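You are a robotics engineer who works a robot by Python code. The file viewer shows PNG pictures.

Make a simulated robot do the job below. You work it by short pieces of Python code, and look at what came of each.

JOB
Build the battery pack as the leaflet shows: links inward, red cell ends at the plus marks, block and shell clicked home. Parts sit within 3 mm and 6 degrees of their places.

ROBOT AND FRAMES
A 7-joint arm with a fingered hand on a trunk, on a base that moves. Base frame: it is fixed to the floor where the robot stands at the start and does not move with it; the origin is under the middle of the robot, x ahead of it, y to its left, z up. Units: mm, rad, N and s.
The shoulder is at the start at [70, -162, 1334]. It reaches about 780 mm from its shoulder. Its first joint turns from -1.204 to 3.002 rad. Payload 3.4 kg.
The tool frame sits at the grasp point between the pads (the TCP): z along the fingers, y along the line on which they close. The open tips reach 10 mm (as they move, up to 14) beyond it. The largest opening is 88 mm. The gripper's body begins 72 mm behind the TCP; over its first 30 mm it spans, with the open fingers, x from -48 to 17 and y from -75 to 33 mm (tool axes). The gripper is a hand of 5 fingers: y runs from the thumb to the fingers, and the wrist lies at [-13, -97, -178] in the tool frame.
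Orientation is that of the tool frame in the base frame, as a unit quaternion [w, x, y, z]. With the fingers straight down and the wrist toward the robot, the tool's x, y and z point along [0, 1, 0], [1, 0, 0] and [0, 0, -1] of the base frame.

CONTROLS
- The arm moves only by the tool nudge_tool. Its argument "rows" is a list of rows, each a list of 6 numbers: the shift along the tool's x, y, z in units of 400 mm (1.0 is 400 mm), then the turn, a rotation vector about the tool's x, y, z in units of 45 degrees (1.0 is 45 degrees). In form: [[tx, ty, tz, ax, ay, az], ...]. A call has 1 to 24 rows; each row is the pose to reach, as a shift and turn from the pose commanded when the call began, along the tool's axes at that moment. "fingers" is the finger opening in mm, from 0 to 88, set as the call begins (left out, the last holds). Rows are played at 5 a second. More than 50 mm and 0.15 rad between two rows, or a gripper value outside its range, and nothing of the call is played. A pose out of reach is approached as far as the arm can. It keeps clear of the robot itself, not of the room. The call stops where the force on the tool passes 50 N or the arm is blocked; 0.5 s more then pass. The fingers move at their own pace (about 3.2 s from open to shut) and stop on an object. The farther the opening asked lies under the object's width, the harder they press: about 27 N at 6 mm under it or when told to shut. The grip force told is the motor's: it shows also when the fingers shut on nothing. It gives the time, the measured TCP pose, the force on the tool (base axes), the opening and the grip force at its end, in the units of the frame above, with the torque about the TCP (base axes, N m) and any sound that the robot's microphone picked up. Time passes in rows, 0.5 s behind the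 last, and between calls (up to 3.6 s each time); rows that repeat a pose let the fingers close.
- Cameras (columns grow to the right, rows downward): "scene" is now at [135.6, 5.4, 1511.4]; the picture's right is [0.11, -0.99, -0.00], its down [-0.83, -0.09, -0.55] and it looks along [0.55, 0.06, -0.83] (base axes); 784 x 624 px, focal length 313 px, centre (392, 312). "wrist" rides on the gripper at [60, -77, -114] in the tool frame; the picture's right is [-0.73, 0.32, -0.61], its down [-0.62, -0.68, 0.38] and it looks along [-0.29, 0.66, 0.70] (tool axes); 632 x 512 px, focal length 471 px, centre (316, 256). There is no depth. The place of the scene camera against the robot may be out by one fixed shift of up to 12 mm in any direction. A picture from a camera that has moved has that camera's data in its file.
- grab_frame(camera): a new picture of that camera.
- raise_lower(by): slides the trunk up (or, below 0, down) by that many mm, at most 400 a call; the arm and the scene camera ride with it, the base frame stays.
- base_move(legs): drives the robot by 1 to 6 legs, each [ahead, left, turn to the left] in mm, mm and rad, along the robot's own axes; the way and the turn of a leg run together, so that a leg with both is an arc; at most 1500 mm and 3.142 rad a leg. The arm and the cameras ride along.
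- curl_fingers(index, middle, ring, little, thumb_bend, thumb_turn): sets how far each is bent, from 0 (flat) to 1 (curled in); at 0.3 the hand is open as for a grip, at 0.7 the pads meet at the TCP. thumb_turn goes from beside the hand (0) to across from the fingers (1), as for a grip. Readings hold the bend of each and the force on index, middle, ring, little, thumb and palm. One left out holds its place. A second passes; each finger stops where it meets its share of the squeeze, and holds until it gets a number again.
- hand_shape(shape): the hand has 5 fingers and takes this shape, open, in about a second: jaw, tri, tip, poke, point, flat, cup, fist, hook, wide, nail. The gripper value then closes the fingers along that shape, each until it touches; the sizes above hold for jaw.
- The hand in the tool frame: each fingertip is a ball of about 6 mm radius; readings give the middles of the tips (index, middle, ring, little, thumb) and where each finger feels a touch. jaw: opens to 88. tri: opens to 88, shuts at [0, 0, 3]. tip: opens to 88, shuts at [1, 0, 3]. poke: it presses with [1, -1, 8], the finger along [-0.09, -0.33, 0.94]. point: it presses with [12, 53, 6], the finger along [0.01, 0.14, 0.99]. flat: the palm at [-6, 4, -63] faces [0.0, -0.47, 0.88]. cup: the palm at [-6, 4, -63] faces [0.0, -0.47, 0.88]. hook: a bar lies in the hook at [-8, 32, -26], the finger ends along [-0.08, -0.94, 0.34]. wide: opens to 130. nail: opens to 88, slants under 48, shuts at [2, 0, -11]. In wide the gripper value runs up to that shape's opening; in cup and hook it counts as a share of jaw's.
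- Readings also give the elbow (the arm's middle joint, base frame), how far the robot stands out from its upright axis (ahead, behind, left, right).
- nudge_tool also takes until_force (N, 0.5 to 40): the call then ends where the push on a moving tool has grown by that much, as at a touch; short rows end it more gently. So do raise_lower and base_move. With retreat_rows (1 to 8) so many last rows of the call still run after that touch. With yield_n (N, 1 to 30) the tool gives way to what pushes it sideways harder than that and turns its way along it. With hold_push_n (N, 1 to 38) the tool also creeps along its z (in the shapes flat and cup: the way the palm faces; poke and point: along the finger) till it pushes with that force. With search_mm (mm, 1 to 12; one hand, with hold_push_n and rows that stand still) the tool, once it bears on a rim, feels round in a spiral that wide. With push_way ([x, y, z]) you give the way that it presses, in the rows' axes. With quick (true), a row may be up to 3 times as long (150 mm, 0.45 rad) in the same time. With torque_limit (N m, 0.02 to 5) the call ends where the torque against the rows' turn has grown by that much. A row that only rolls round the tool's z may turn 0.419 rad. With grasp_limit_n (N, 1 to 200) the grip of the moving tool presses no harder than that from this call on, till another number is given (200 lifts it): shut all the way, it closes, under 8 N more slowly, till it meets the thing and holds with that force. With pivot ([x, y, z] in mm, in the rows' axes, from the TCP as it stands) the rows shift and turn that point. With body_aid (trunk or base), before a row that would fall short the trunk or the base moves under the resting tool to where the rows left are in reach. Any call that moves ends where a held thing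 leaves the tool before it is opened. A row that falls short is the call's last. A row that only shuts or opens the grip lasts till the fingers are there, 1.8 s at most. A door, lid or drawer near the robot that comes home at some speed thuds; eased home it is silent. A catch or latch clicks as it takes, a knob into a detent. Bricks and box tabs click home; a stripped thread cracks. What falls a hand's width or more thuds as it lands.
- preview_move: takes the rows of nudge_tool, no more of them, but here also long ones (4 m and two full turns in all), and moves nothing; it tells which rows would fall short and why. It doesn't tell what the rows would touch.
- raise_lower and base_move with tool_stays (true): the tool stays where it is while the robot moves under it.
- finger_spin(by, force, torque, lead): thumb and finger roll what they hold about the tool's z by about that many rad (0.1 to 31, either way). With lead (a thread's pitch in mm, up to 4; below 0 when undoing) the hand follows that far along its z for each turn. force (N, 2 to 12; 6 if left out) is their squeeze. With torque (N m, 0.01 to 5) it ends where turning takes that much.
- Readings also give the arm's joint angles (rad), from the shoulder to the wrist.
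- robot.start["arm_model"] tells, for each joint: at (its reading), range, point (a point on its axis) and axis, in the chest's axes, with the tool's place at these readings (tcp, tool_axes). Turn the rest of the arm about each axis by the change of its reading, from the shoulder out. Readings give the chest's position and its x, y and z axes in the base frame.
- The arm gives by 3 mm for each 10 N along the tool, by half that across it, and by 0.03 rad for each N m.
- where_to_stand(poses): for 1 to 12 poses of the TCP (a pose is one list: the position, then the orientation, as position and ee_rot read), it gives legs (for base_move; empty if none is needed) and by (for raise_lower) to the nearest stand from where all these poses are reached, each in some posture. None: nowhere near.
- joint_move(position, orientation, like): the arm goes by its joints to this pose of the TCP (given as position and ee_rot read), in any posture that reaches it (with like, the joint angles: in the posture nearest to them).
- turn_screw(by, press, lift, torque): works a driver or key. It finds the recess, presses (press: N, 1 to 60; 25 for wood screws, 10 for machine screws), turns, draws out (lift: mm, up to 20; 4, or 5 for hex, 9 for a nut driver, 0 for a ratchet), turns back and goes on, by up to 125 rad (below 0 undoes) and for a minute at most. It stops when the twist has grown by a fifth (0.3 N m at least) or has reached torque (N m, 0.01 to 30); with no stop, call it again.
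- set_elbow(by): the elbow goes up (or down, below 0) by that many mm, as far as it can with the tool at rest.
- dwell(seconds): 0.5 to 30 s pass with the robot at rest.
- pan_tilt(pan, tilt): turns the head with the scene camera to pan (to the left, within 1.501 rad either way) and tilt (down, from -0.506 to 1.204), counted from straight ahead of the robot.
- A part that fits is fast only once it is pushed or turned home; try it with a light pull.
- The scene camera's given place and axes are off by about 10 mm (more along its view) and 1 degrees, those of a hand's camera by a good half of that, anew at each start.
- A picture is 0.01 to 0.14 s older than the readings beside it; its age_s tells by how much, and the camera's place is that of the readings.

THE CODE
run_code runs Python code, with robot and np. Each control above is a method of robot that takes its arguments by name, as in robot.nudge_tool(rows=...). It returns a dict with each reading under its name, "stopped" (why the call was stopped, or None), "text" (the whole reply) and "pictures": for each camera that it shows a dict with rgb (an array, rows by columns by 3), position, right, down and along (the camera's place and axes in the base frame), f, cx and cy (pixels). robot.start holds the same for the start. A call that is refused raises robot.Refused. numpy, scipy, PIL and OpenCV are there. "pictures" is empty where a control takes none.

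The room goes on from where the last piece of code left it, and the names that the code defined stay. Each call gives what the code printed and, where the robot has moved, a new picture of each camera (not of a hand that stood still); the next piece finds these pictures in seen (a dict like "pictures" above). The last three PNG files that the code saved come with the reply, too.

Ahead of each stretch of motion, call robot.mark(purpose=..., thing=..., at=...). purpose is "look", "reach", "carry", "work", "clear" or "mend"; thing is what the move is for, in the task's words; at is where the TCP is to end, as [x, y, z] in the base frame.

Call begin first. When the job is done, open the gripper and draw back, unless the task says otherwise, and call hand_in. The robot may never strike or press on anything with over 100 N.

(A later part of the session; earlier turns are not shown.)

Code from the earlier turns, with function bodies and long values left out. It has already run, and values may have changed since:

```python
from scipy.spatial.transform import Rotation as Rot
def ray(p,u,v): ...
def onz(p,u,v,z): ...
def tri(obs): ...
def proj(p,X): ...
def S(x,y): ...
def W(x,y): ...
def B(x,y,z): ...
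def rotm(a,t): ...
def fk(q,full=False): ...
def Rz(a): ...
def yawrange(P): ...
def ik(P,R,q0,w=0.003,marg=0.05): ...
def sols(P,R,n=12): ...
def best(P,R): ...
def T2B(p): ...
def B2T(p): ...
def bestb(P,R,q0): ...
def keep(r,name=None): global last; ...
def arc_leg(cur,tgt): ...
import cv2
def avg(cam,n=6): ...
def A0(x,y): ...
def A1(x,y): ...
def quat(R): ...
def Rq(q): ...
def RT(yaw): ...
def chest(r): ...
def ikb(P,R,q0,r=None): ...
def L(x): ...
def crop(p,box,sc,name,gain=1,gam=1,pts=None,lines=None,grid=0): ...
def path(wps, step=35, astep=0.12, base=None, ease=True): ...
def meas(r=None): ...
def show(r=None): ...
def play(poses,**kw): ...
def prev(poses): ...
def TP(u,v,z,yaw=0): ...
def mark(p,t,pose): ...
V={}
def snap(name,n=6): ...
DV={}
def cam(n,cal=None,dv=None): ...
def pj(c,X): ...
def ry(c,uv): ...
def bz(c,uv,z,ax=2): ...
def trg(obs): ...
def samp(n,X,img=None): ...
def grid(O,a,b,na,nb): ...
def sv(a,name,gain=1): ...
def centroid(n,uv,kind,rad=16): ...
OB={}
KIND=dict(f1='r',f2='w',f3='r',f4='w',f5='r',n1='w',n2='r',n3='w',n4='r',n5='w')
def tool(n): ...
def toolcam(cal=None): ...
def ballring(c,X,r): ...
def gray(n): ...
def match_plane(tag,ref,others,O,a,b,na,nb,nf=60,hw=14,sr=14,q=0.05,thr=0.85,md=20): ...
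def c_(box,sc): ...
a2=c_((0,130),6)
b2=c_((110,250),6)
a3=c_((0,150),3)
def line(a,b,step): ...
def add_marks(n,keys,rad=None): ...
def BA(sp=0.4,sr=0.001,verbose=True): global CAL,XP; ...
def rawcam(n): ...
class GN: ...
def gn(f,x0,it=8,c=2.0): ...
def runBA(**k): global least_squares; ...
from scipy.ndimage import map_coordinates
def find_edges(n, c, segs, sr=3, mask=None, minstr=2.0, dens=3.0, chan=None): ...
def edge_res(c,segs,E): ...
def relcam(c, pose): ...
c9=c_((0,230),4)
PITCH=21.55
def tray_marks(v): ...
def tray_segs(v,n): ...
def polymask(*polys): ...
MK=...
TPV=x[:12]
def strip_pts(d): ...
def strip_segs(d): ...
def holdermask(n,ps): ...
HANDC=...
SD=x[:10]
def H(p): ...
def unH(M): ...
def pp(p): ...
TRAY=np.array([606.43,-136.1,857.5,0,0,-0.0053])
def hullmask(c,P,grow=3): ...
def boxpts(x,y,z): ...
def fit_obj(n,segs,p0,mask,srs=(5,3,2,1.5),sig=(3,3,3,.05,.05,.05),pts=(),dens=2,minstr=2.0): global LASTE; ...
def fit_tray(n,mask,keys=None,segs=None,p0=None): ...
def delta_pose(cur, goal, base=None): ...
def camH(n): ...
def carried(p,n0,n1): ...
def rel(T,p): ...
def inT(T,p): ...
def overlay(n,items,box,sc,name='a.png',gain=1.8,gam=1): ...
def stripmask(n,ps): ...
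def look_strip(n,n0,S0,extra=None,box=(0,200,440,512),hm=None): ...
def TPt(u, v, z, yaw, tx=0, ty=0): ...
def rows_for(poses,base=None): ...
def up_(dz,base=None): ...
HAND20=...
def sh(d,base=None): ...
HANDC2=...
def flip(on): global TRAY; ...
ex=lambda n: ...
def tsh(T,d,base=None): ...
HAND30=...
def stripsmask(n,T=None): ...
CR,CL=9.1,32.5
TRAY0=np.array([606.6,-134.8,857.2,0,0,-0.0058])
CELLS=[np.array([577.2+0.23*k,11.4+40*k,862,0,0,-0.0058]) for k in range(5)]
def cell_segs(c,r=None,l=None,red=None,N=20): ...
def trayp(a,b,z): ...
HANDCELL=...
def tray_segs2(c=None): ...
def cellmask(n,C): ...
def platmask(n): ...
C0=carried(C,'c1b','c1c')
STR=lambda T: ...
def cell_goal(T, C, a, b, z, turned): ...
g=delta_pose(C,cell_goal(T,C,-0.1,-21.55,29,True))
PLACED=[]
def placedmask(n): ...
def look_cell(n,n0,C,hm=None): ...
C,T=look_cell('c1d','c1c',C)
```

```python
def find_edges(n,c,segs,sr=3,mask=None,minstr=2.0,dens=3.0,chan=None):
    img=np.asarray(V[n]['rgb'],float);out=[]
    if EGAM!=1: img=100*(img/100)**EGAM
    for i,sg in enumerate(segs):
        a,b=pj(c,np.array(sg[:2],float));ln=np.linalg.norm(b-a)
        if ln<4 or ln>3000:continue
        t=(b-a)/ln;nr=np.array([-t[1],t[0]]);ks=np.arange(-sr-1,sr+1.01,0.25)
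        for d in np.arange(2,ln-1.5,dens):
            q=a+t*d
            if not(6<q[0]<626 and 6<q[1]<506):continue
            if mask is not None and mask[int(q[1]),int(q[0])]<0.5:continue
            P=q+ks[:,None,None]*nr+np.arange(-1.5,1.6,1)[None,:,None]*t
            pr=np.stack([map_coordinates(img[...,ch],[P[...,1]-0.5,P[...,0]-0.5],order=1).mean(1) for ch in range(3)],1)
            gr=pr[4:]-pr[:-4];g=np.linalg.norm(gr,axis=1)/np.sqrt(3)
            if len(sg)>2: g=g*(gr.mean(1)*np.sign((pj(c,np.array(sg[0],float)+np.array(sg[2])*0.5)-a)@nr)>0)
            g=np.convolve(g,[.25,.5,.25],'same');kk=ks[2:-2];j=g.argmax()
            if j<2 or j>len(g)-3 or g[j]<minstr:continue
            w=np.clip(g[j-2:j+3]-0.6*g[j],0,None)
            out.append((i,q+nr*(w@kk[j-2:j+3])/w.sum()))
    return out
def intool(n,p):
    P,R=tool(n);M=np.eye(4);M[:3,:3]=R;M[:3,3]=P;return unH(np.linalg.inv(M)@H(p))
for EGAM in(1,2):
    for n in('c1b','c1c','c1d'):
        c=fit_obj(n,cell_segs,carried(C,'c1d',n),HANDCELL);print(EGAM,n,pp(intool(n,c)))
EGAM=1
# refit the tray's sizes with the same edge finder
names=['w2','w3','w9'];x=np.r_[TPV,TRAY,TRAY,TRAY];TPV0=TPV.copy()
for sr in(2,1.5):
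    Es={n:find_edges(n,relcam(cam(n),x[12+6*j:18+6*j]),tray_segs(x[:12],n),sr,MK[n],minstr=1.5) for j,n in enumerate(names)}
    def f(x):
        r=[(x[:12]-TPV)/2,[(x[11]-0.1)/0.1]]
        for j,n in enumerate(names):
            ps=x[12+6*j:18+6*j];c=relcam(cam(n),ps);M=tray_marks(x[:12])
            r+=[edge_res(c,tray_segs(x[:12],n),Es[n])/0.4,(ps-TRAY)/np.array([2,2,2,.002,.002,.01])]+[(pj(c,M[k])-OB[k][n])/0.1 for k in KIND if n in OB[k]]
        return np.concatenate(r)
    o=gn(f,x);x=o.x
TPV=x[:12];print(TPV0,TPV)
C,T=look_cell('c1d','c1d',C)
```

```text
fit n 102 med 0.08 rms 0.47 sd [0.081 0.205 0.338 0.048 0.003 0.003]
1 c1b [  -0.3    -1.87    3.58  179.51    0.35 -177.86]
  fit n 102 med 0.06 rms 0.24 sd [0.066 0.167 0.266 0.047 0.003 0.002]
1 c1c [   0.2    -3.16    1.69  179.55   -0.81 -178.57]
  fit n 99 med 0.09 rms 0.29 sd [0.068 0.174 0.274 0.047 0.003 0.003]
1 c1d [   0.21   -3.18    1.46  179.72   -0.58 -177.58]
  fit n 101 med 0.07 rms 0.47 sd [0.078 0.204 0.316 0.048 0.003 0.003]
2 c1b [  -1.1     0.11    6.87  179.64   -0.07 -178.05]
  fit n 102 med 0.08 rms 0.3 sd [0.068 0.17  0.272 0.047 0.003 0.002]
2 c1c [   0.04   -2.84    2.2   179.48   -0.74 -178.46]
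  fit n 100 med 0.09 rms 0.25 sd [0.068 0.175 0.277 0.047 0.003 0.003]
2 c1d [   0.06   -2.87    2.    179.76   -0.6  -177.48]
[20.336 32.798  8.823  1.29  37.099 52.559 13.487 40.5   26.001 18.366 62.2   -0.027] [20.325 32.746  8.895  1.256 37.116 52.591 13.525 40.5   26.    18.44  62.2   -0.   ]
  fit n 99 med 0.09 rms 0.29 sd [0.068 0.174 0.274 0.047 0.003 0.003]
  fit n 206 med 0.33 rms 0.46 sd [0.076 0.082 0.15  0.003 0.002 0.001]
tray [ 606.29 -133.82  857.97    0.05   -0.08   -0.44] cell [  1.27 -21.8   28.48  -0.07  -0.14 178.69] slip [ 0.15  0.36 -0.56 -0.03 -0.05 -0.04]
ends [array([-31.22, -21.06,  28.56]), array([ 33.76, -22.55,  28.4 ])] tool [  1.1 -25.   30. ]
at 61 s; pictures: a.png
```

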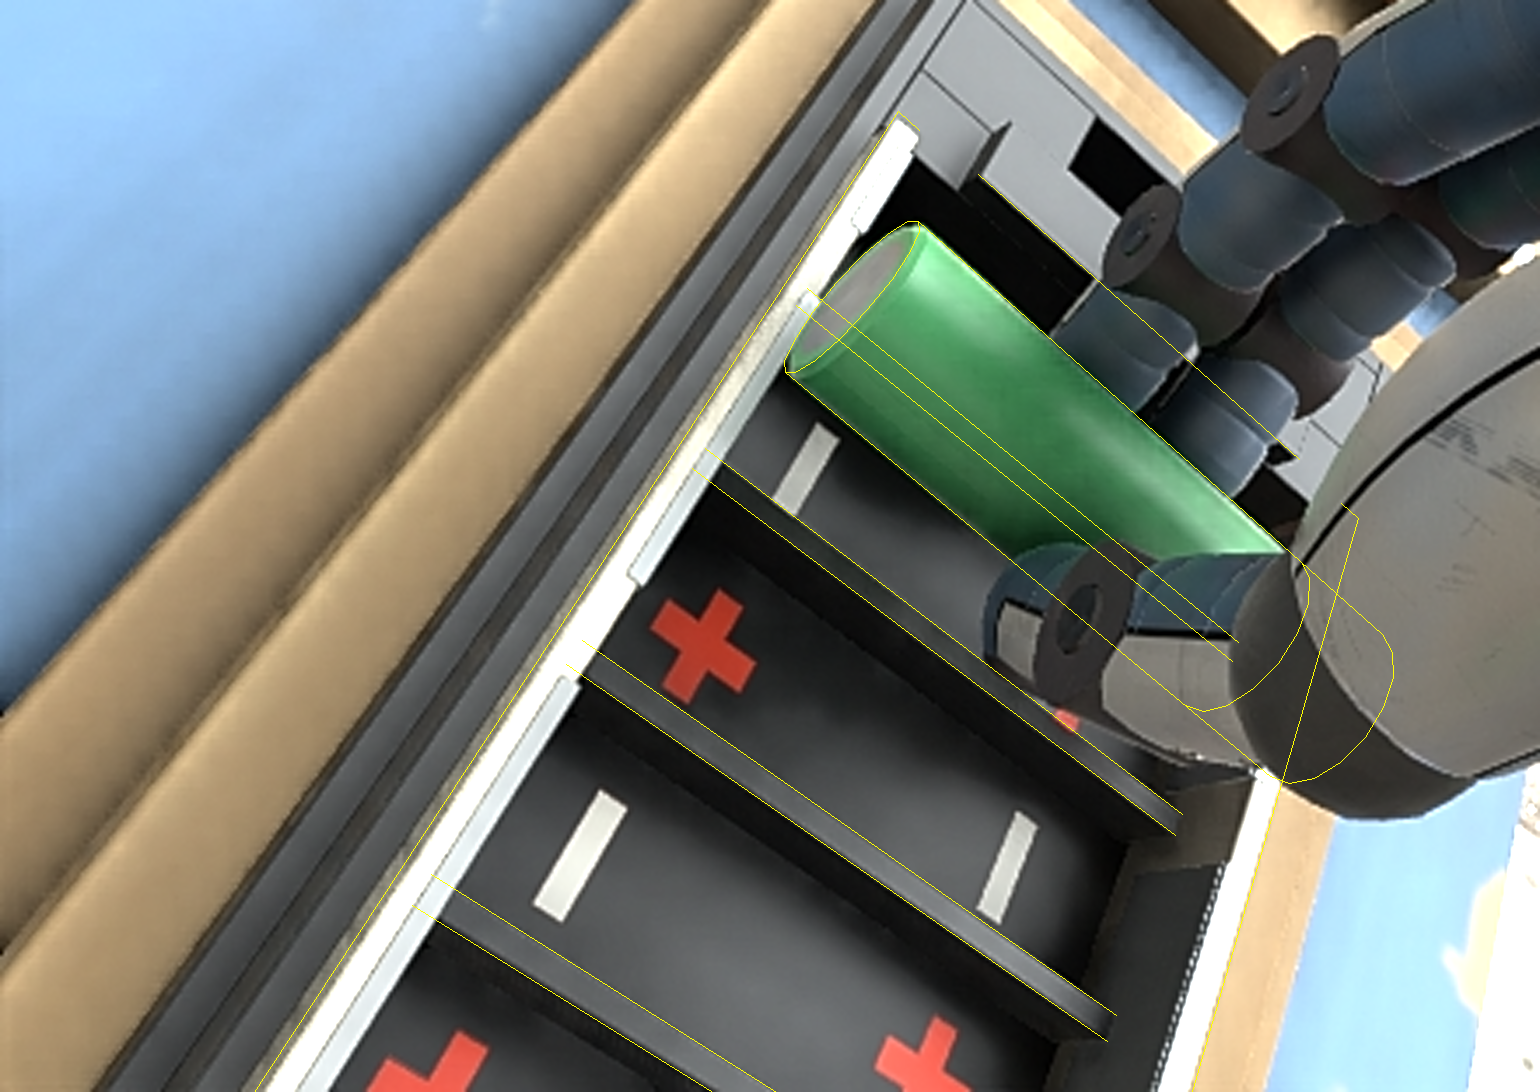

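```python
CR=9.2;C=fit_obj('c1d',cell_segs,C,HANDCELL);print(pp(rel(T,C)))
g=delta_pose(C,cell_goal(T,C,-0.1,-21.55,27,True));mark('carry','cell',up_(-13,g))
r=play([g]+[up_(-d,g) for d in(2,4.5,7,9,10.5,12,13.5,15)],until_force=2.5)
```

```text
fit n 99 med 0.09 rms 0.29 sd [0.068 0.176 0.277 0.047 0.003 0.003]
[  0.9  -22.74  27.16  -0.1   -0.14 178.69]
t 63.2 stopped stopped in row 9: the force on the tool changed by as much as was asked; the commanded pose now lies on the row's line, as far along as the tool got | TCP [ 605.7 -158.   875.3] cmd [ 605.7 -158.   875.3] yaw -87.6 z [-0.014 -0.002 -1.   ] | F [-0.2 -0.6  0.6] M [-0.01  0.01 -0.01] | w 13.4 10.2 [5.5, 5.0, 0.0, 0.0, 10.1, 0.0]
  q [1.452, 0.559, -2.564, 1.765, -2.11, 1.239, -0.059] tips [[7.1, 10.7, 2.8], [-7.9, 10.8, 3.0], [-22.1, -4.8, -55.0], [-31.2, -5.1, -59.2], [1.1, -15.2, 2.1]] chest [ 226.1  118.2 1333.5]
   touch [[7.7, 8.1, 3.0], [-7.7, 7.2, 3.4], None, None, [0.8, -11.8, 2.8]]
   joints allow a turn about the tool's z of [6.283, -0.698]
   stopped in row 9 the force on the tool changed by as much as was asked; the commanded pose now lies on the row's line, as far along as the tool got
at 63 s; pictures: scene, wrist
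```

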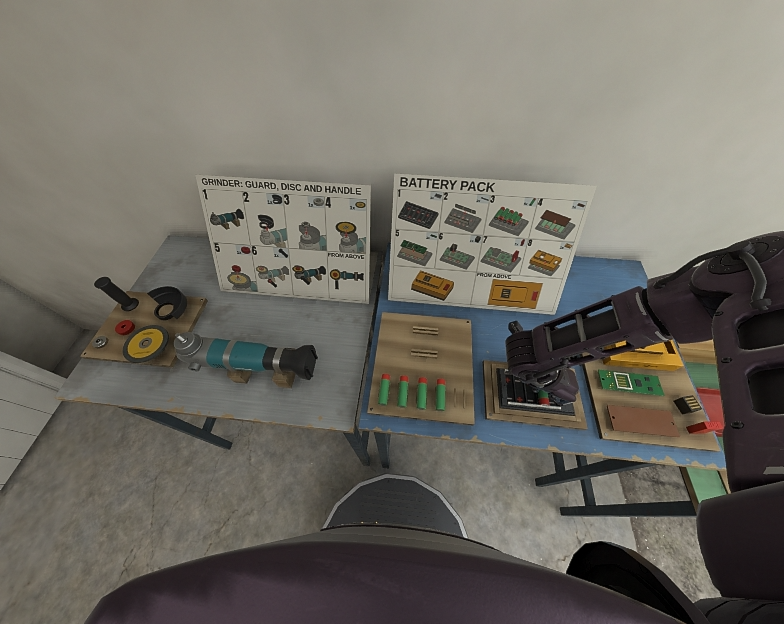

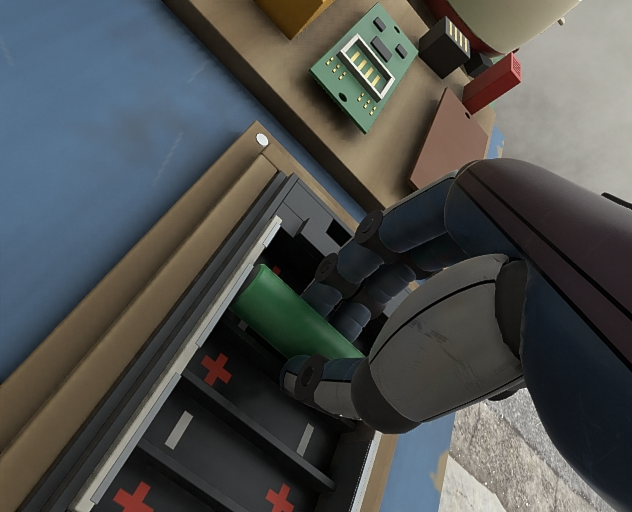

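```python
C,T=look_cell('c1e','c1d',C)
```

```text
fit n 88 med 0.11 rms 0.46 sd [0.081 0.191 0.309 0.05  0.005 0.004]
  fit n 210 med 0.36 rms 0.46 sd [0.085 0.097 0.15  0.003 0.002 0.001]
tray [ 606.93 -134.59  856.97    0.29    0.05   -0.48] cell [ -0.94 -20.69  16.18   0.05  -3.39 177.4 ] slip [ 0.48 -0.92  1.25 -0.13 -3.36 -3.03]
ends [array([-33.35, -19.22,  18.1 ]), array([ 31.47, -22.16,  14.26])] tool [ -0.2 -23.8  17.7]
at 63 s; pictures: a.png
```

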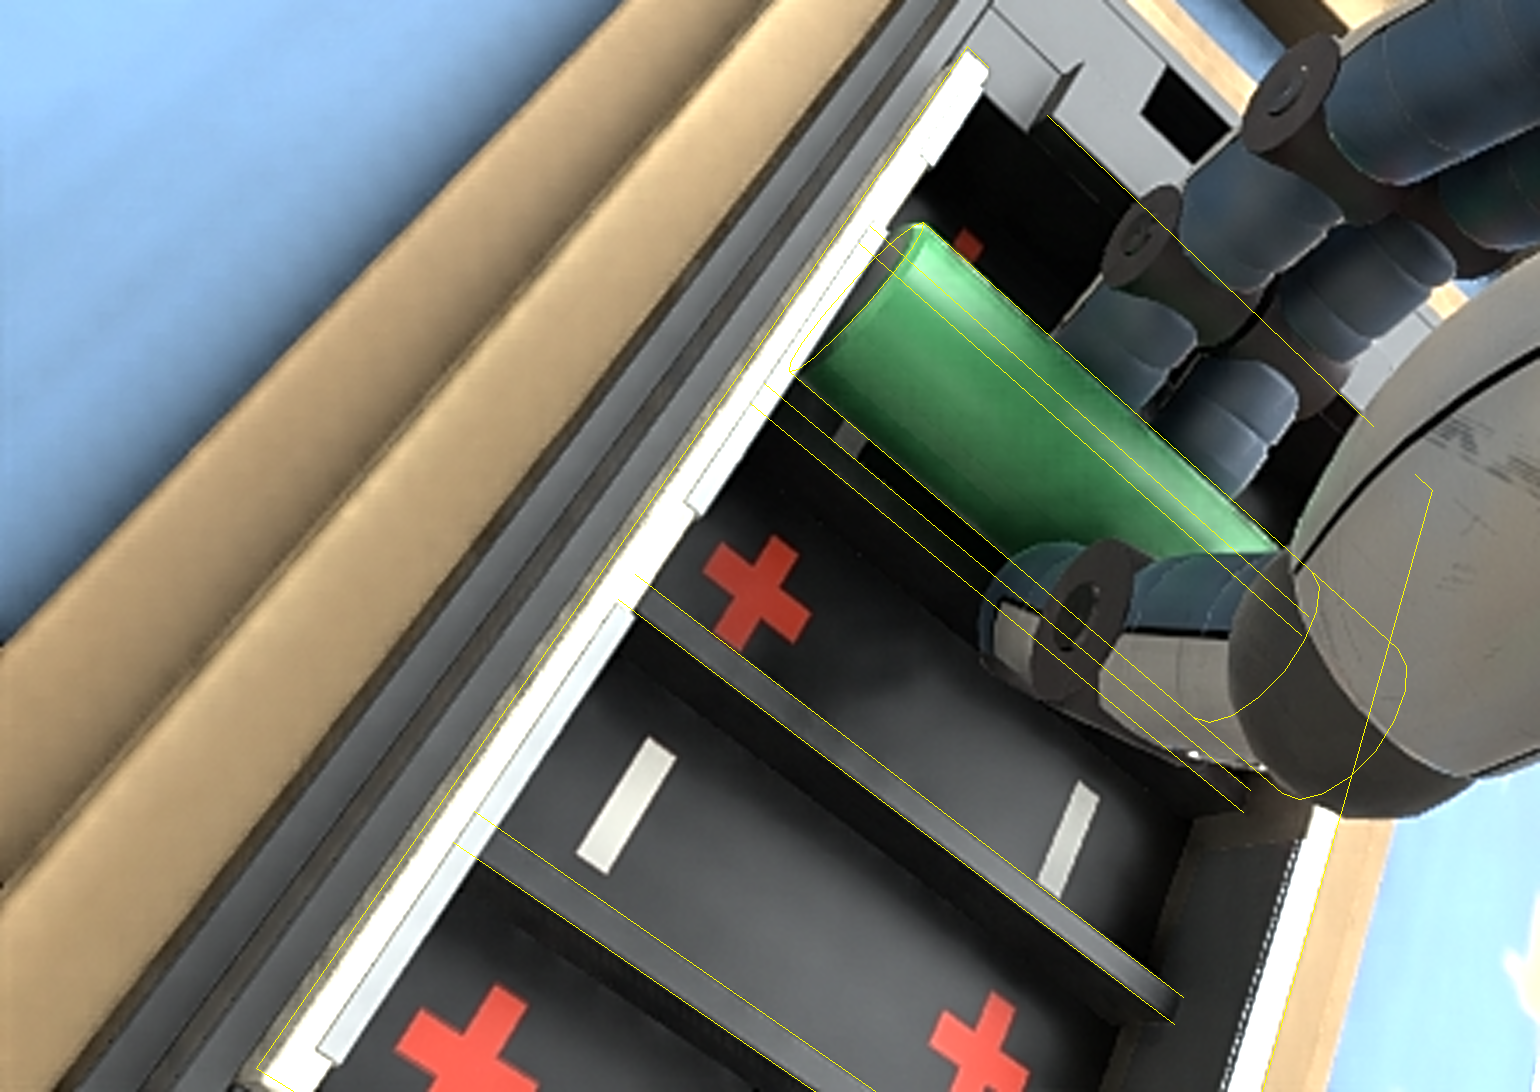

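```python
mark('clear','cell',up_(20))
play([up_(0.5),up_(0.8),up_(1.2),up_(8),up_(20)],fingers=21)
PLACED.append(4);snap('c1f',1)
def cellgrip(k,du=0,dz=6.5): return TP(*(CELLS[k][:3]+[du,0.5-0.0058*du,dz]),90.7)
g=cellgrip(1)
ps=path([TP(603,-145,910,255),TP(590,-50,915,180),TP(579,45,902,100),up_(22,g)],step=35,astep=0.146,ease=False)+[up_(14,g)];print(len(ps))
mark('reach','cell',g);r=play(ps,fingers=25)
```

```text
t 65.1 stopped None | TCP [ 604.1 -158.5  895.5] cmd [ 605.7 -158.   895.3] yaw -87.6 z [-0.014 -0.002 -1.   ] | F [-0.4 -0.2 -0.2] M [ 0.03  0.01 -0.03] | w 21.4 0.2 [0.1, 0.0, 0.0, 0.0, 0.0, 0.1]
  q [1.508, 0.586, -2.567, 1.834, -2.101, 1.269, -0.063] tips [[7.1, 16.5, 2.7], [-8.0, 17.3, 2.5], [-21.0, -4.7, -48.8], [-30.7, -7.0, -54.6], [0.6, -16.5, 1.5]] chest [ 226.   118.  1333.5]
   joints allow a turn about the tool's z of [6.283, -0.873]
23
t 70.2 stopped None | TCP [575.1  54.6 882.8] cmd [577.4  51.9 882.5] yaw 90.3 z [ 0.003  0.004 -1.   ] | F [-0.1  0.1 -0.1] M [-0.   -0.01 -0.01] | w 25.1 0.0 [0.0, 0.0, 0.0, 0.1, 0.1, 0.0]
  q [1.456, 0.536, -2.534, 1.808, -1.155, -0.01, 2.213] tips [[7.4, 17.2, 3.1], [-7.5, 18.8, 2.8], [-21.2, -5.9, -46.6], [-30.9, -6.3, -52.0], [-0.4, -18.5, 1.1]] chest [ 226.   118.1 1333.6]
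   joints allow a turn about the tool's z of [0.0, -3.84]
at 70 s; pictures: scene, wrist
```

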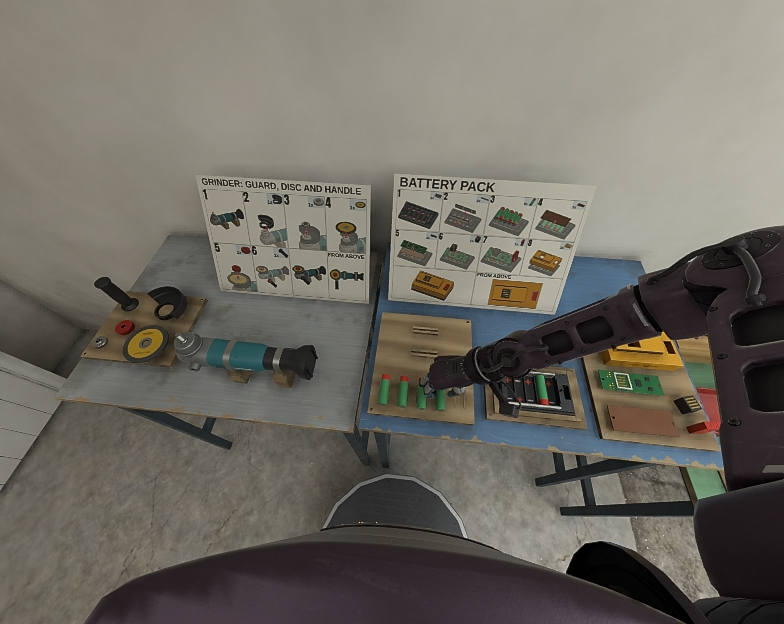

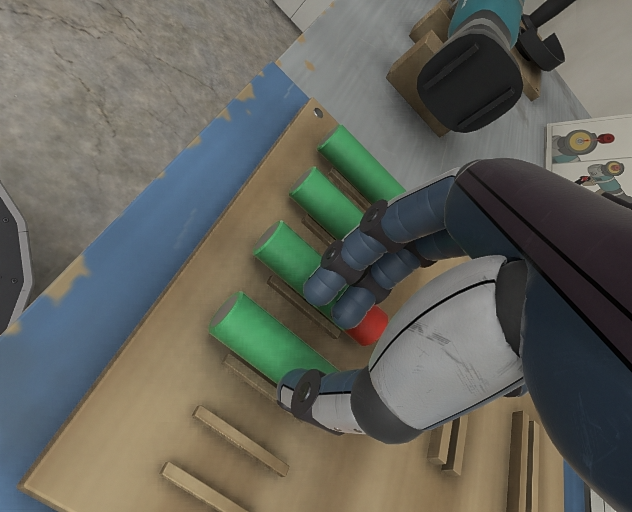

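```python
snap('c2a',6);C=fit_obj('c2a',cell_segs,CELLS[1],HAND20*HAND30,sig=(2,1,1,.01,.005,.01));print(pp(C),pp(intool('c2a',C)))
overlay('c1f',[(inT(TRAY,(0,-21.55,9.2,0,0,np.pi)),cell_segs)],(0,200,440,512),3)
SC=avg('scene');crop(SC,(470,345,600,440),8,'b.png',gain=1.4)
```

```text
fit n 127 med 0.13 rms 0.42 sd [0.076 0.173 0.283 0.01  0.003 0.002]
[578.64  54.14 860.77  -0.    -1.05  -0.71] [  -4.6    -1.16   22.92  179.92    0.82 -178.84]
at 70 s; pictures: a.png, b.png
```

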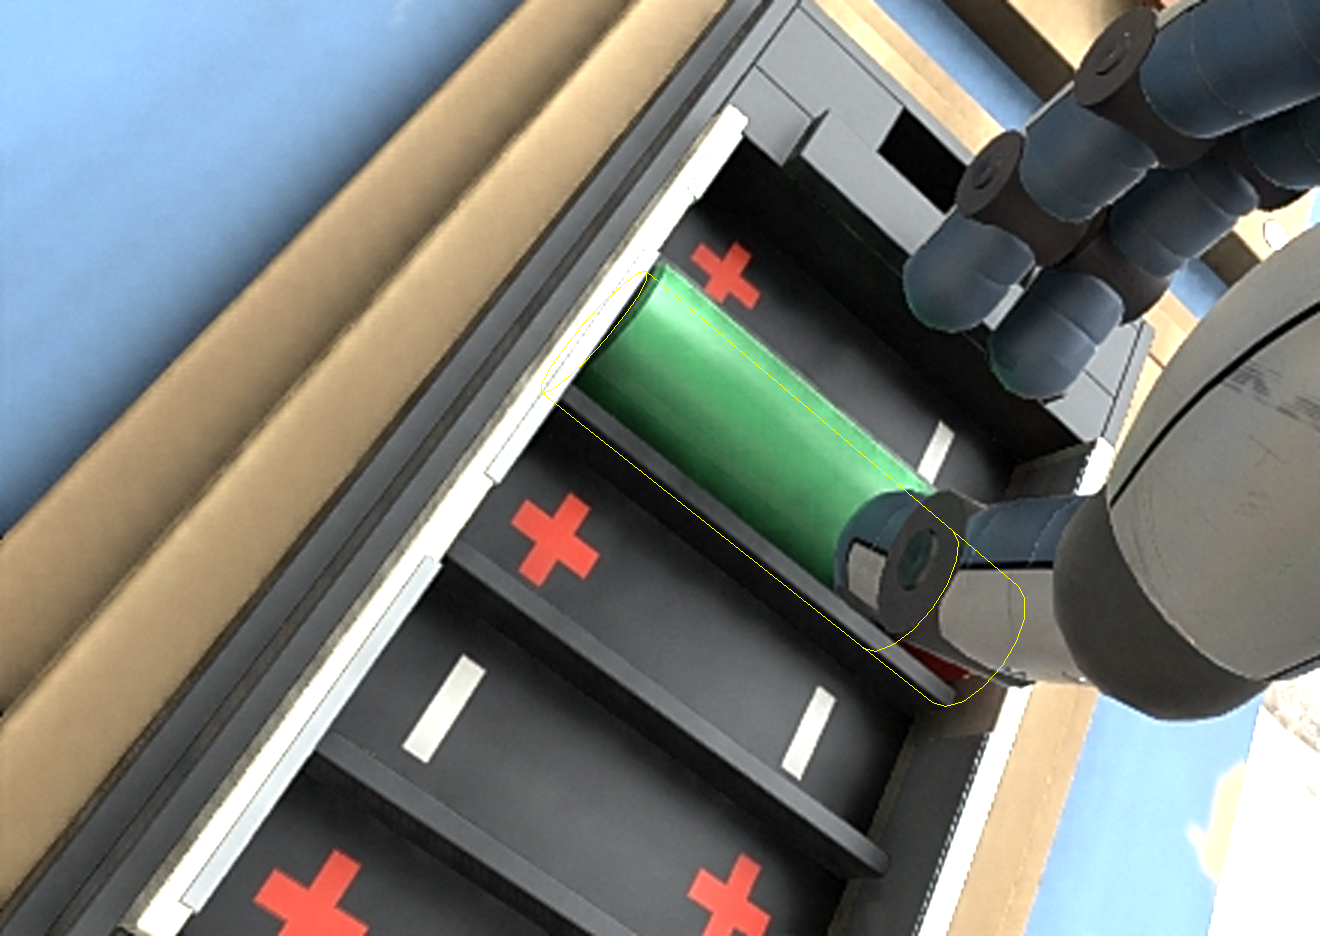

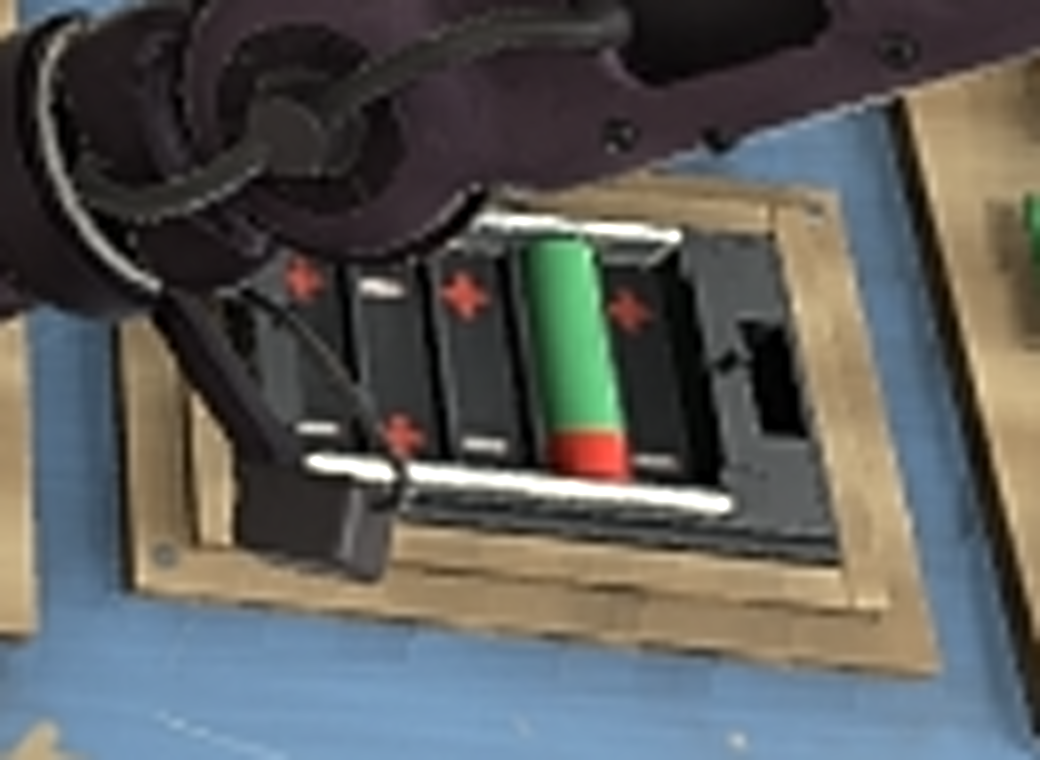

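```python
play([up_(9,g),up_(4,g),g])
play([g]*3,fingers=0,grasp_limit_n=10)
g=TP(*trayp(0,21.55-2,36),271)
ps=[up_(6),up_(20)]+path([TP(582,40,905,105),TP(595,-40,918,180),TP(605,-110,908,258),g],base=up_(20),step=35,astep=0.148,ease=False);print(len(ps));prev(ps+[up_(-19,g)])
```

```text
t 71.0 stopped None | TCP [578.4  54.8 869. ] cmd [577.4  51.9 868.5] yaw 90.4 z [ 0.005  0.003 -1.   ] | F [ 0.1 -0.6  1.8] M [ 0.1  -0.05  0.02] | w 25.1 0.1 [0.0, 2.6, 0.0, 0.0, 0.0, 0.0]
  q [1.384, 0.557, -2.466, 1.754, -1.169, 0.035, 2.178] tips [[7.4, 17.2, 3.1], [-7.9, 18.1, 2.2], [-21.2, -5.9, -46.6], [-30.9, -6.3, -52.0], [-0.4, -18.5, 1.1]] chest [ 225.9  118.3 1333.6]
   touch [None, [-6.2, 32.8, -0.7], None, None, None]
   joints allow a turn about the tool's z of [0.0, -3.84]
t 73.2 stopped None | TCP [578.   55.  868.7] cmd [577.4  51.9 868.5] yaw 90.7 z [ 0.006  0.001 -1.   ] | F [0.  0.6 1.6] M [0.02 0.02 0.  ] | w 10.6 10.0 [4.2, 5.5, 0.1, 0.1, 9.5, 0.0]
  q [1.384, 0.553, -2.47, 1.752, -1.169, 0.03, 2.178] tips [[7.5, 9.5, 2.5], [-8.2, 9.3, 3.2], [-19.9, -6.1, -52.9], [-29.9, -7.5, -57.3], [-0.8, -15.4, 0.7]] chest [ 226.   118.  1333.3]
   mean force [0.0, 0.0, 1.3]
   touch [[8.5, 5.2, 4.2], [-8.4, 4.8, 4.7], None, None, [0.1, -12.2, 4.4]]
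   joints allow a turn about the tool's z of [0.0, -3.84]
24
every row is in reach
fingertips at the last pose, as now bent (base frame): [[621.0, 85.0, 871.0], [606.0, 79.0, 871.0], [589.0, 89.0, 926.0], [579.0, 86.0, 931.0], [605.0, 104.0, 872.0]]
at 73 s; pictures: scene, wrist
```

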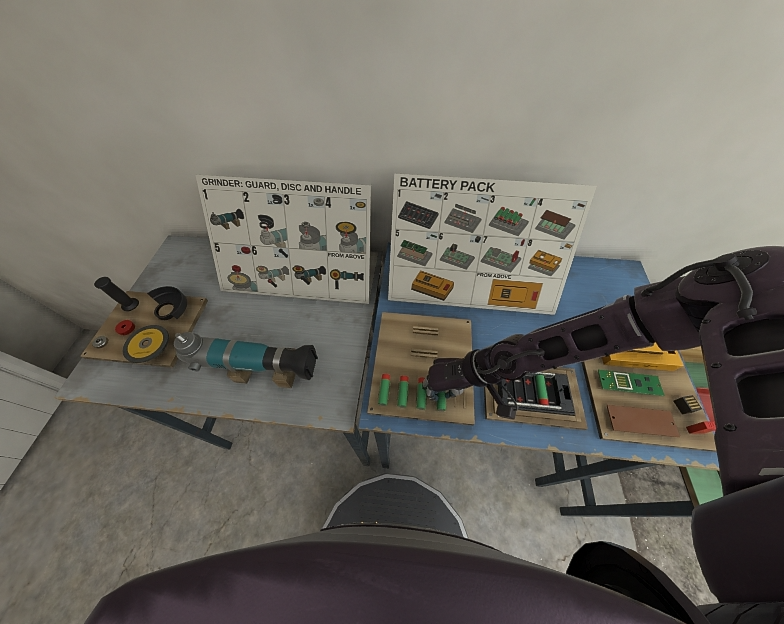

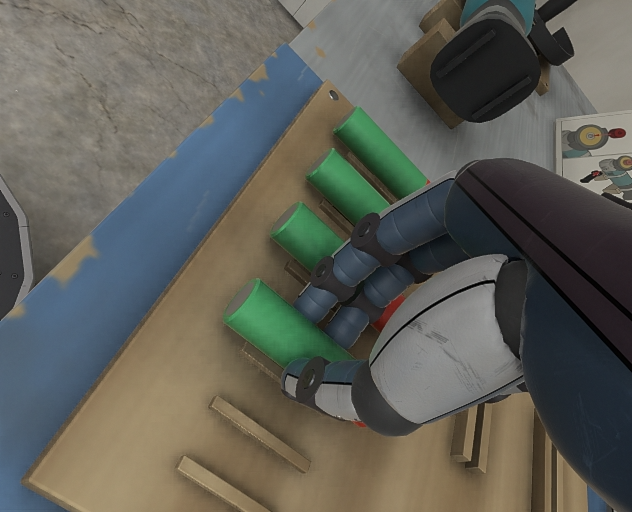

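```python
snap('c2b',6);C=fit_obj('c2b',cell_segs,CELLS[1],HANDCELL);print(pp(intool('c2b',C)))
mark('carry','cell',g);play([up_(3),up_(9)])
```

```text
fit n 132 med 0.11 rms 0.4 sd [0.068 0.164 0.232 0.047 0.003 0.002]
[  -3.22   -2.7     8.29  179.81    0.65 -178.95]
t 74.0 stopped None | TCP [577.   53.3 876.1] cmd [577.4  51.9 877.5] yaw 90.7 z [ 0.006  0.001 -1.   ] | F [ 0.7 -0.7 -0.6] M [0.02 0.   0.  ] | w 10.5 10.1 [4.3, 4.8, 0.0, 0.0, 9.2, 0.1]
  q [1.419, 0.553, -2.492, 1.778, -1.159, 0.023, 2.185] tips [[7.5, 9.5, 2.5], [-6.8, 7.7, 3.2], [-21.2, -5.0, -55.2], [-31.4, -3.6, -58.8], [1.5, -14.9, 2.7]] chest [ 226.2  118.1 1333.2]
   touch [[8.0, 5.3, 3.5], [-6.9, 5.1, 3.5], None, None, [1.4, -12.1, 3.9]]
   joints allow a turn about the tool's z of [0.0, -3.84]
at 74 s; pictures: scene, wrist
```

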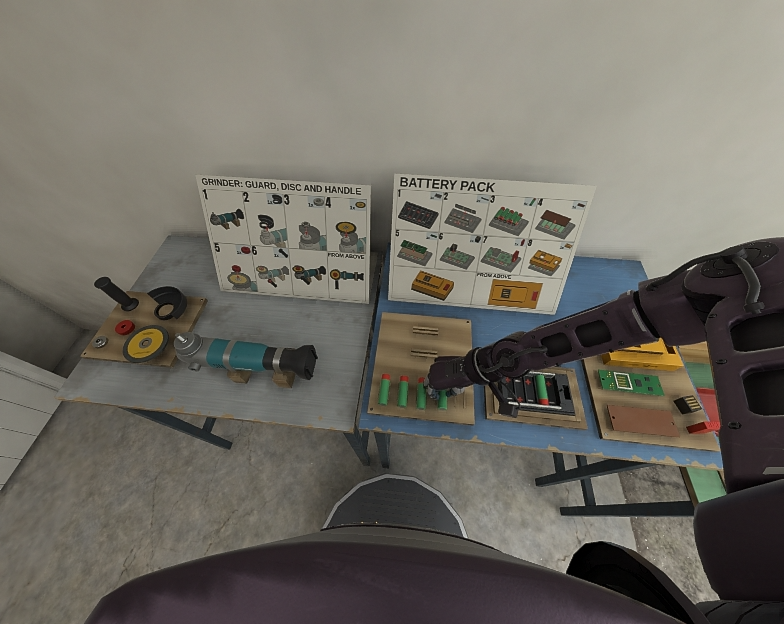

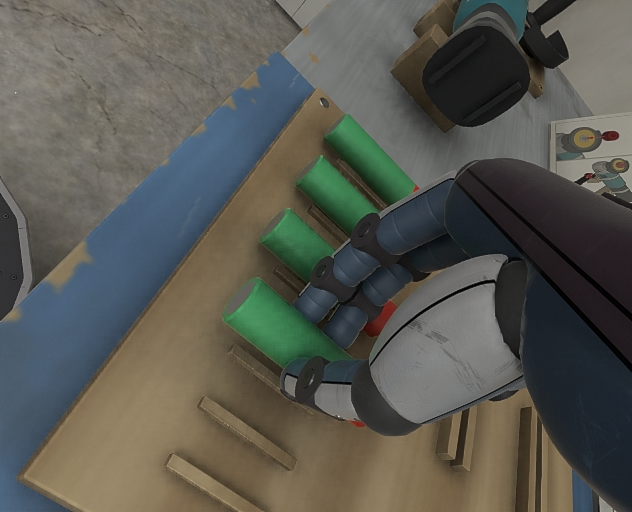

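```python
snap('c2c',6);C=fit_obj('c2c',cell_segs,carried(C,'c2b','c2c'),HANDCELL);print(pp(intool('c2c',C)))
sv(cv2.resize(np.hstack([V['c2b']['rgb'][240:440,210:410],V['c2c']['rgb'][240:440,210:410]]),None,fx=4,fy=4,interpolation=cv2.INTER_CUBIC),'a.png')
```

```text
fit n 125 med 0.14 rms 0.46 sd [0.07  0.18  0.254 0.048 0.003 0.002]
[  -2.55   -3.39    7.75  179.36   -1.05 -178.78]
at 74 s; pictures: a.png
```

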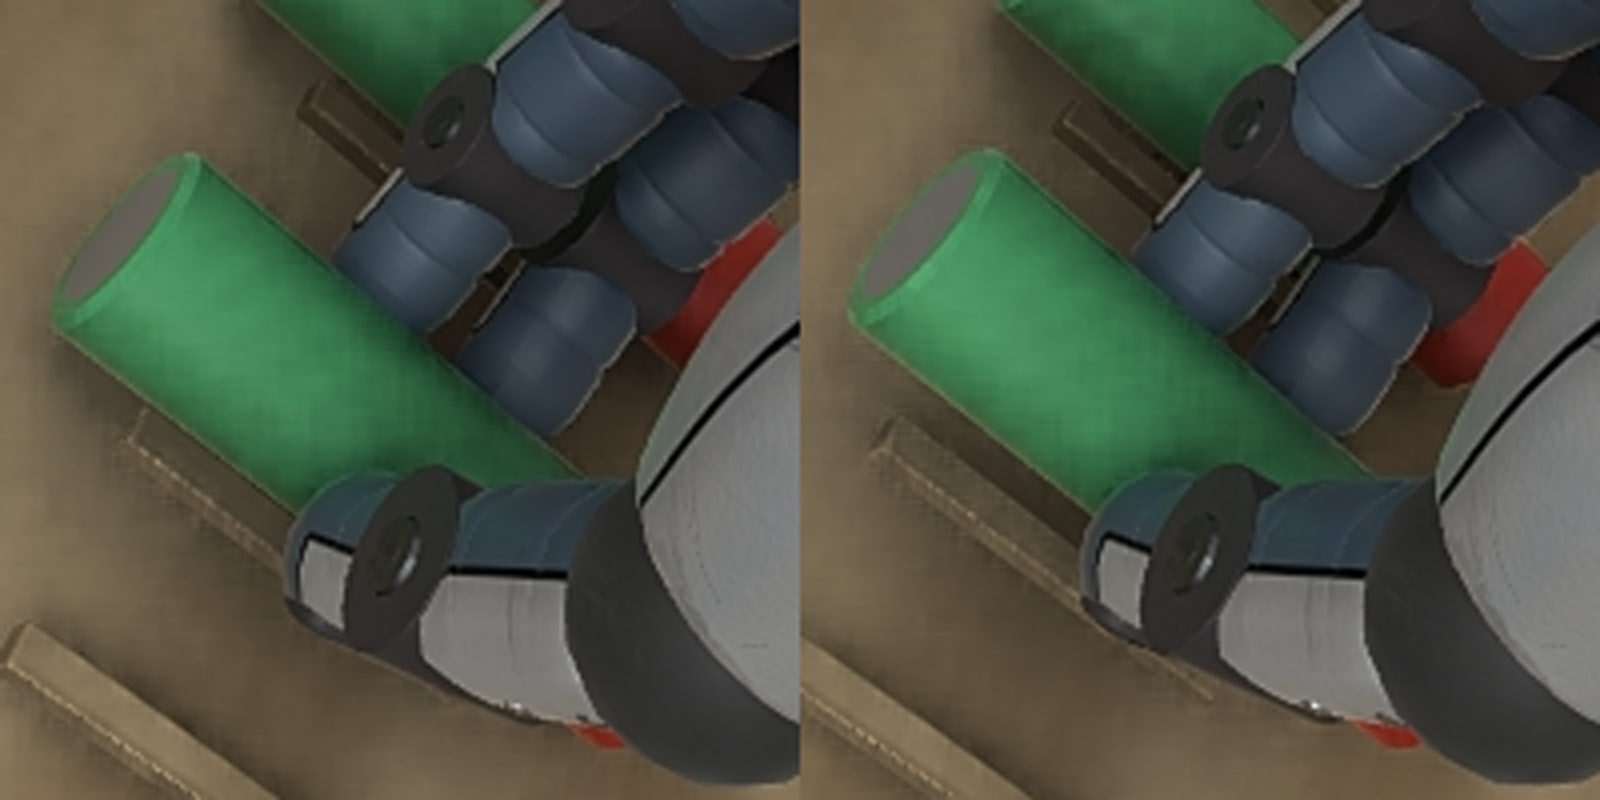

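```python
g=TP(*trayp(2.5,21.55-3.4,39),270.9)
ps=[up_(12)]+path([TP(582,40,907,105),TP(595,-40,920,180),TP(607,-112,910,258),g],base=up_(12),step=35,astep=0.148,ease=False)+[g];print(len(ps))
mark('carry','cell',g);r=play(ps)
```

```text
24
t 79.3 stopped None | TCP [ 608.  -113.5  894.9] cmd [ 609.2 -116.7  896.2] yaw -89.2 z [ 0.005  0.005 -1.   ] | F [0.5 0.3 0.4] M [0.03 0.02 0.01] | w 10.3 9.9 [4.0, 5.1, 0.0, 0.1, 9.1, 0.0]
  q [1.501, 0.457, -2.55, 1.827, -2.016, 1.283, 0.042] tips [[7.0, 9.1, 4.2], [-6.8, 7.7, 3.2], [-21.1, -3.7, -54.7], [-31.4, -3.6, -58.8], [0.8, -15.7, 2.7]] chest [ 227.   118.4 1334.7]
   touch [[7.2, 4.9, 4.7], [-7.3, 4.2, 3.9], None, None, [0.4, -11.9, 3.7]]
   joints allow a turn about the tool's z of [5.934, -0.873]
at 79 s; pictures: scene, wrist
```

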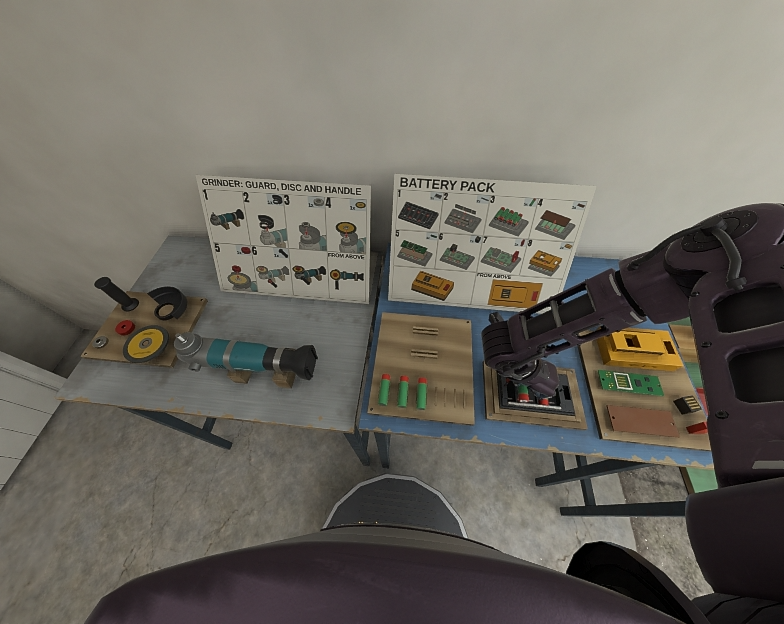

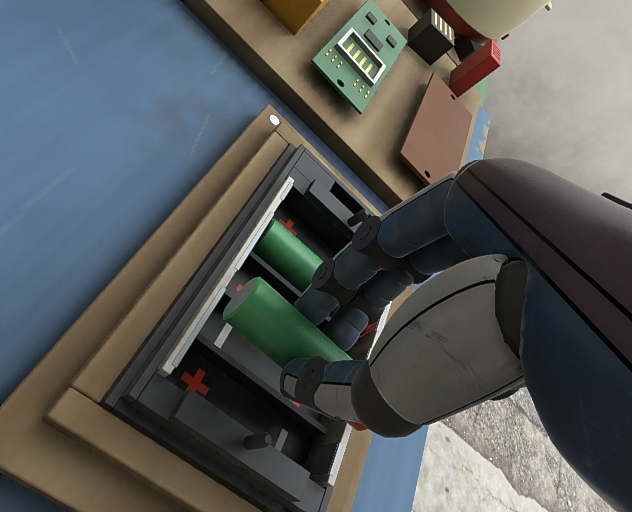

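```python
C,T=look_cell('c2d','c2c',C)
```

```text
fit n 138 med 0.14 rms 0.28 sd [0.066 0.147 0.208 0.048 0.003 0.002]
  fit n 89 med 0.06 rms 0.36 sd [2.    0.298 0.491 0.003 0.003 0.002]
tray [ 606.6  -135.26  859.22   -0.01    0.     -0.34] cell [ -2.6   22.63  27.29  -1.28  -0.01 177.52] slip [ 0.49  0.24 -0.65 -0.31 -1.27 -2.46]
ends [array([-35.07,  24.04,  27.29]), array([29.87, 21.22, 27.28])] tool [ 0.5 19.5 35.7]
at 79 s; pictures: a.png
```

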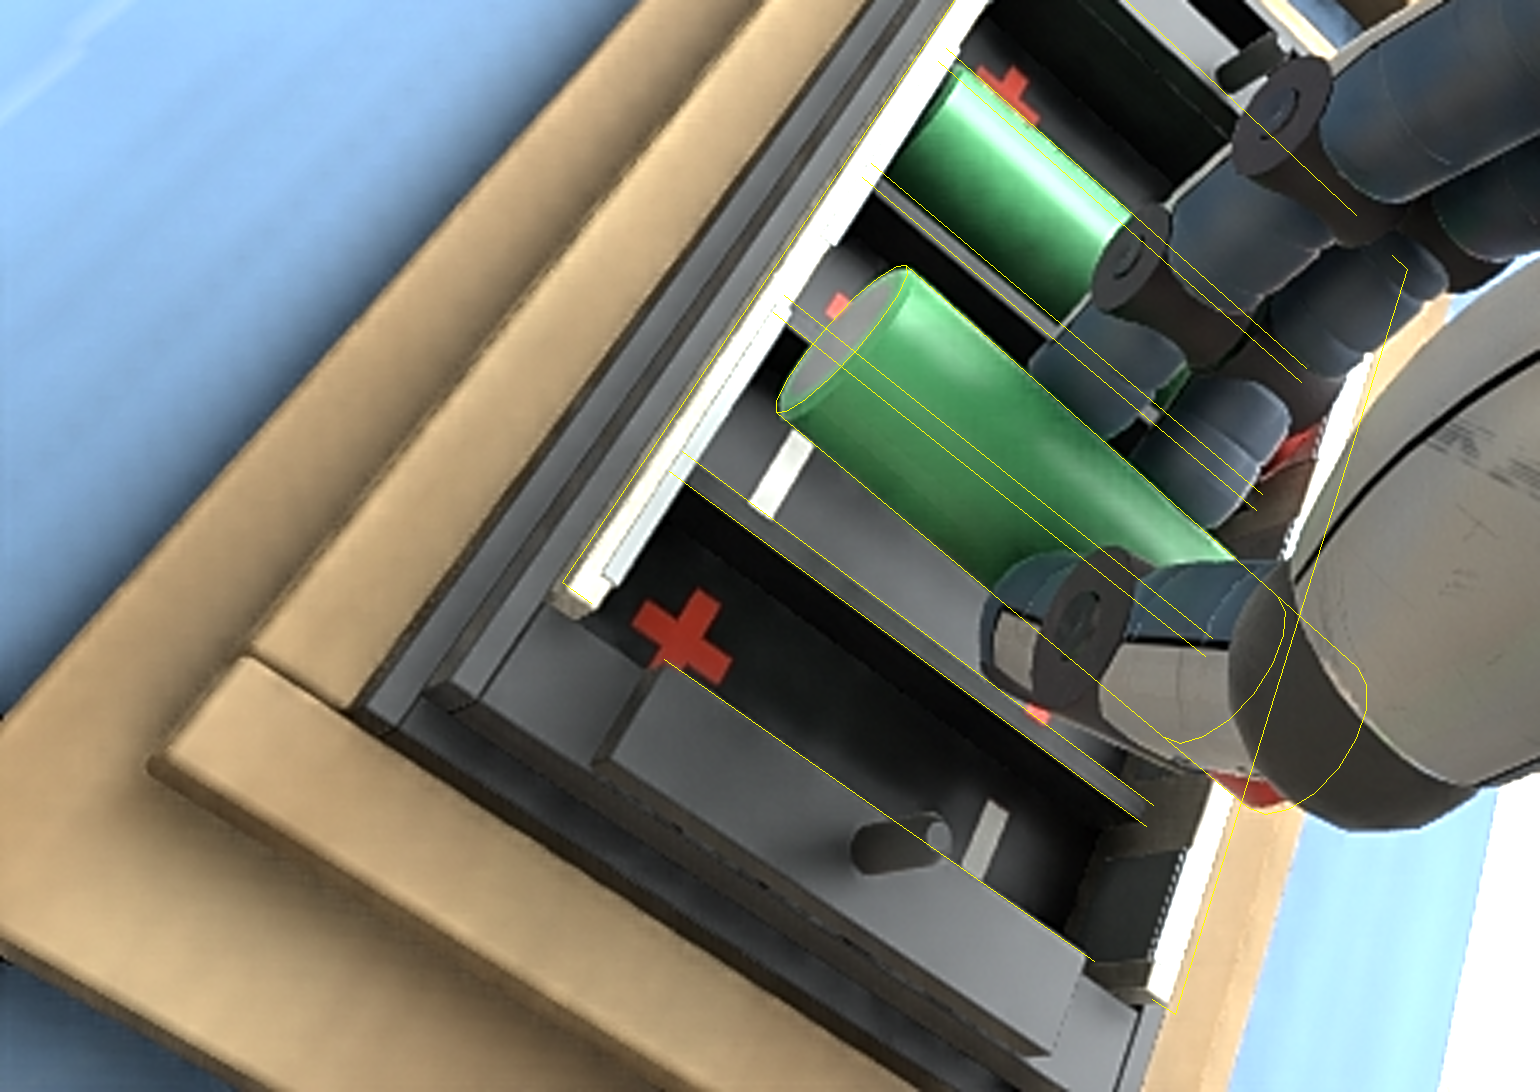

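```python
import io,contextlib
def register(n,T):
    # change the view's pose so that the tray comes to TRAY0
    D=H(TRAY0)@np.linalg.inv(H(T));c=cam(n);dv=DV.get(n,np.zeros(6))
    o=D[:3,:3]@c[0]+D[:3,3]
    DV[n]=np.r_[Rot.from_matrix(D[:3,:3]@Rot.from_rotvec(dv[:3]).as_matrix()).as_rotvec(),dv[3:]+o-c[0]]
ONES=np.ones((512,632),np.float32)
HELDS=polymask([(158,278),(194,236),(632,150),(632,425),(425,428),(380,436)])*HANDC2*HANDC
with contextlib.redirect_stdout(io.StringIO()):
    for n,m in(('w2',ONES),('w3',MK['w3']),('w9',HELDS)):register(n,fit_tray(n,m))
    flip(True)
    for n,m in(('w17',HELDS),('w21',HAND30)):register(n,inT(fit_tray(n,m*stripsmask(n)),(0,0,0,0,0,np.pi)))
    flip(False)
    for n in('c1c','c1d'):register(n,fit_tray(n,HANDCELL*polymask([(220,308),(262,260),(370,356),(290,365)])*stripsmask(n)*platmask(n),segs=tray_segs2()))
TC=lambda n:relcam(cam(n),TRAY0)
def trt(**o):
    x,e=trg({k:np.array(v,float) for k,v in o.items()});return (np.linalg.inv(H(TRAY0))@np.r_[x,1])[:3].round(2),e
a17=c_((0,150),3);a21=c_((0,200),3.5);a2f=c_((0,0),2)
for n,o in dict(pinL=dict(w2=a2(186,335),w3=a3(431,515),w9=c9(461,403)),pinR=dict(w17=a17(361,591),w21=a21(324,493),w2=b2(663,470)),
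  frameFL=dict(w2=a2f(120,253),w3=a3(452,289)),frameNR=dict(w2=a2f(413,930),w17=a17(241,111)),boardFL=dict(w2=a2f(95,217),w3=a3(408,226),w9=(112.5,178)),boardNR=dict(w2=a2f(420,1000),w17=a17(164,25)),
  outNR=dict(w2=b2(573,1047),w17=a17(310,230)),pockN1=dict(w2=b2(684,781),w17=a17(205,407)),pockF=dict(w2=b2(824,515),w17=a17(2,671)),platRF=dict(w17=a17(89,847),w2=b2(782,323))).items():print(n,*trt(**o))
print(bz(TC('w3'),a3(66,745),8),bz(TC('w2'),a2f(594,627),-5))
```

```text
pinL [-0.38 56.02 30.06] [0.9, 0.4, 1.1]
pinR [ -0.17 -55.87  29.5 ] [1.0, 0.9, 0.4]
frameFL [53.36 76.25  4.52] [0.1, 0.0]
frameNR [-54.01 -93.81   5.59] [1.3, 2.0]
boardFL [65.83 91.15 -6.84] [0.0, 0.1, 0.2]
boardNR [ -64.79 -108.24   -3.75] [1.3, 2.0]
outNR [-40.25 -79.49  13.86] [0.5, 0.7]
pockN1 [-15.4  -76.63  14.31] [0.1, 0.1]
pockF [ 15.16 -76.3   14.09] [0.3, 0.7]
platRF [ 25.87 -61.78  19.29] [1.6, 0.7]
[-54.526  76.942   8.   ] [  64.36  -108.111   -5.   ]
at 79 s; pictures: none, as the robot has not moved
```

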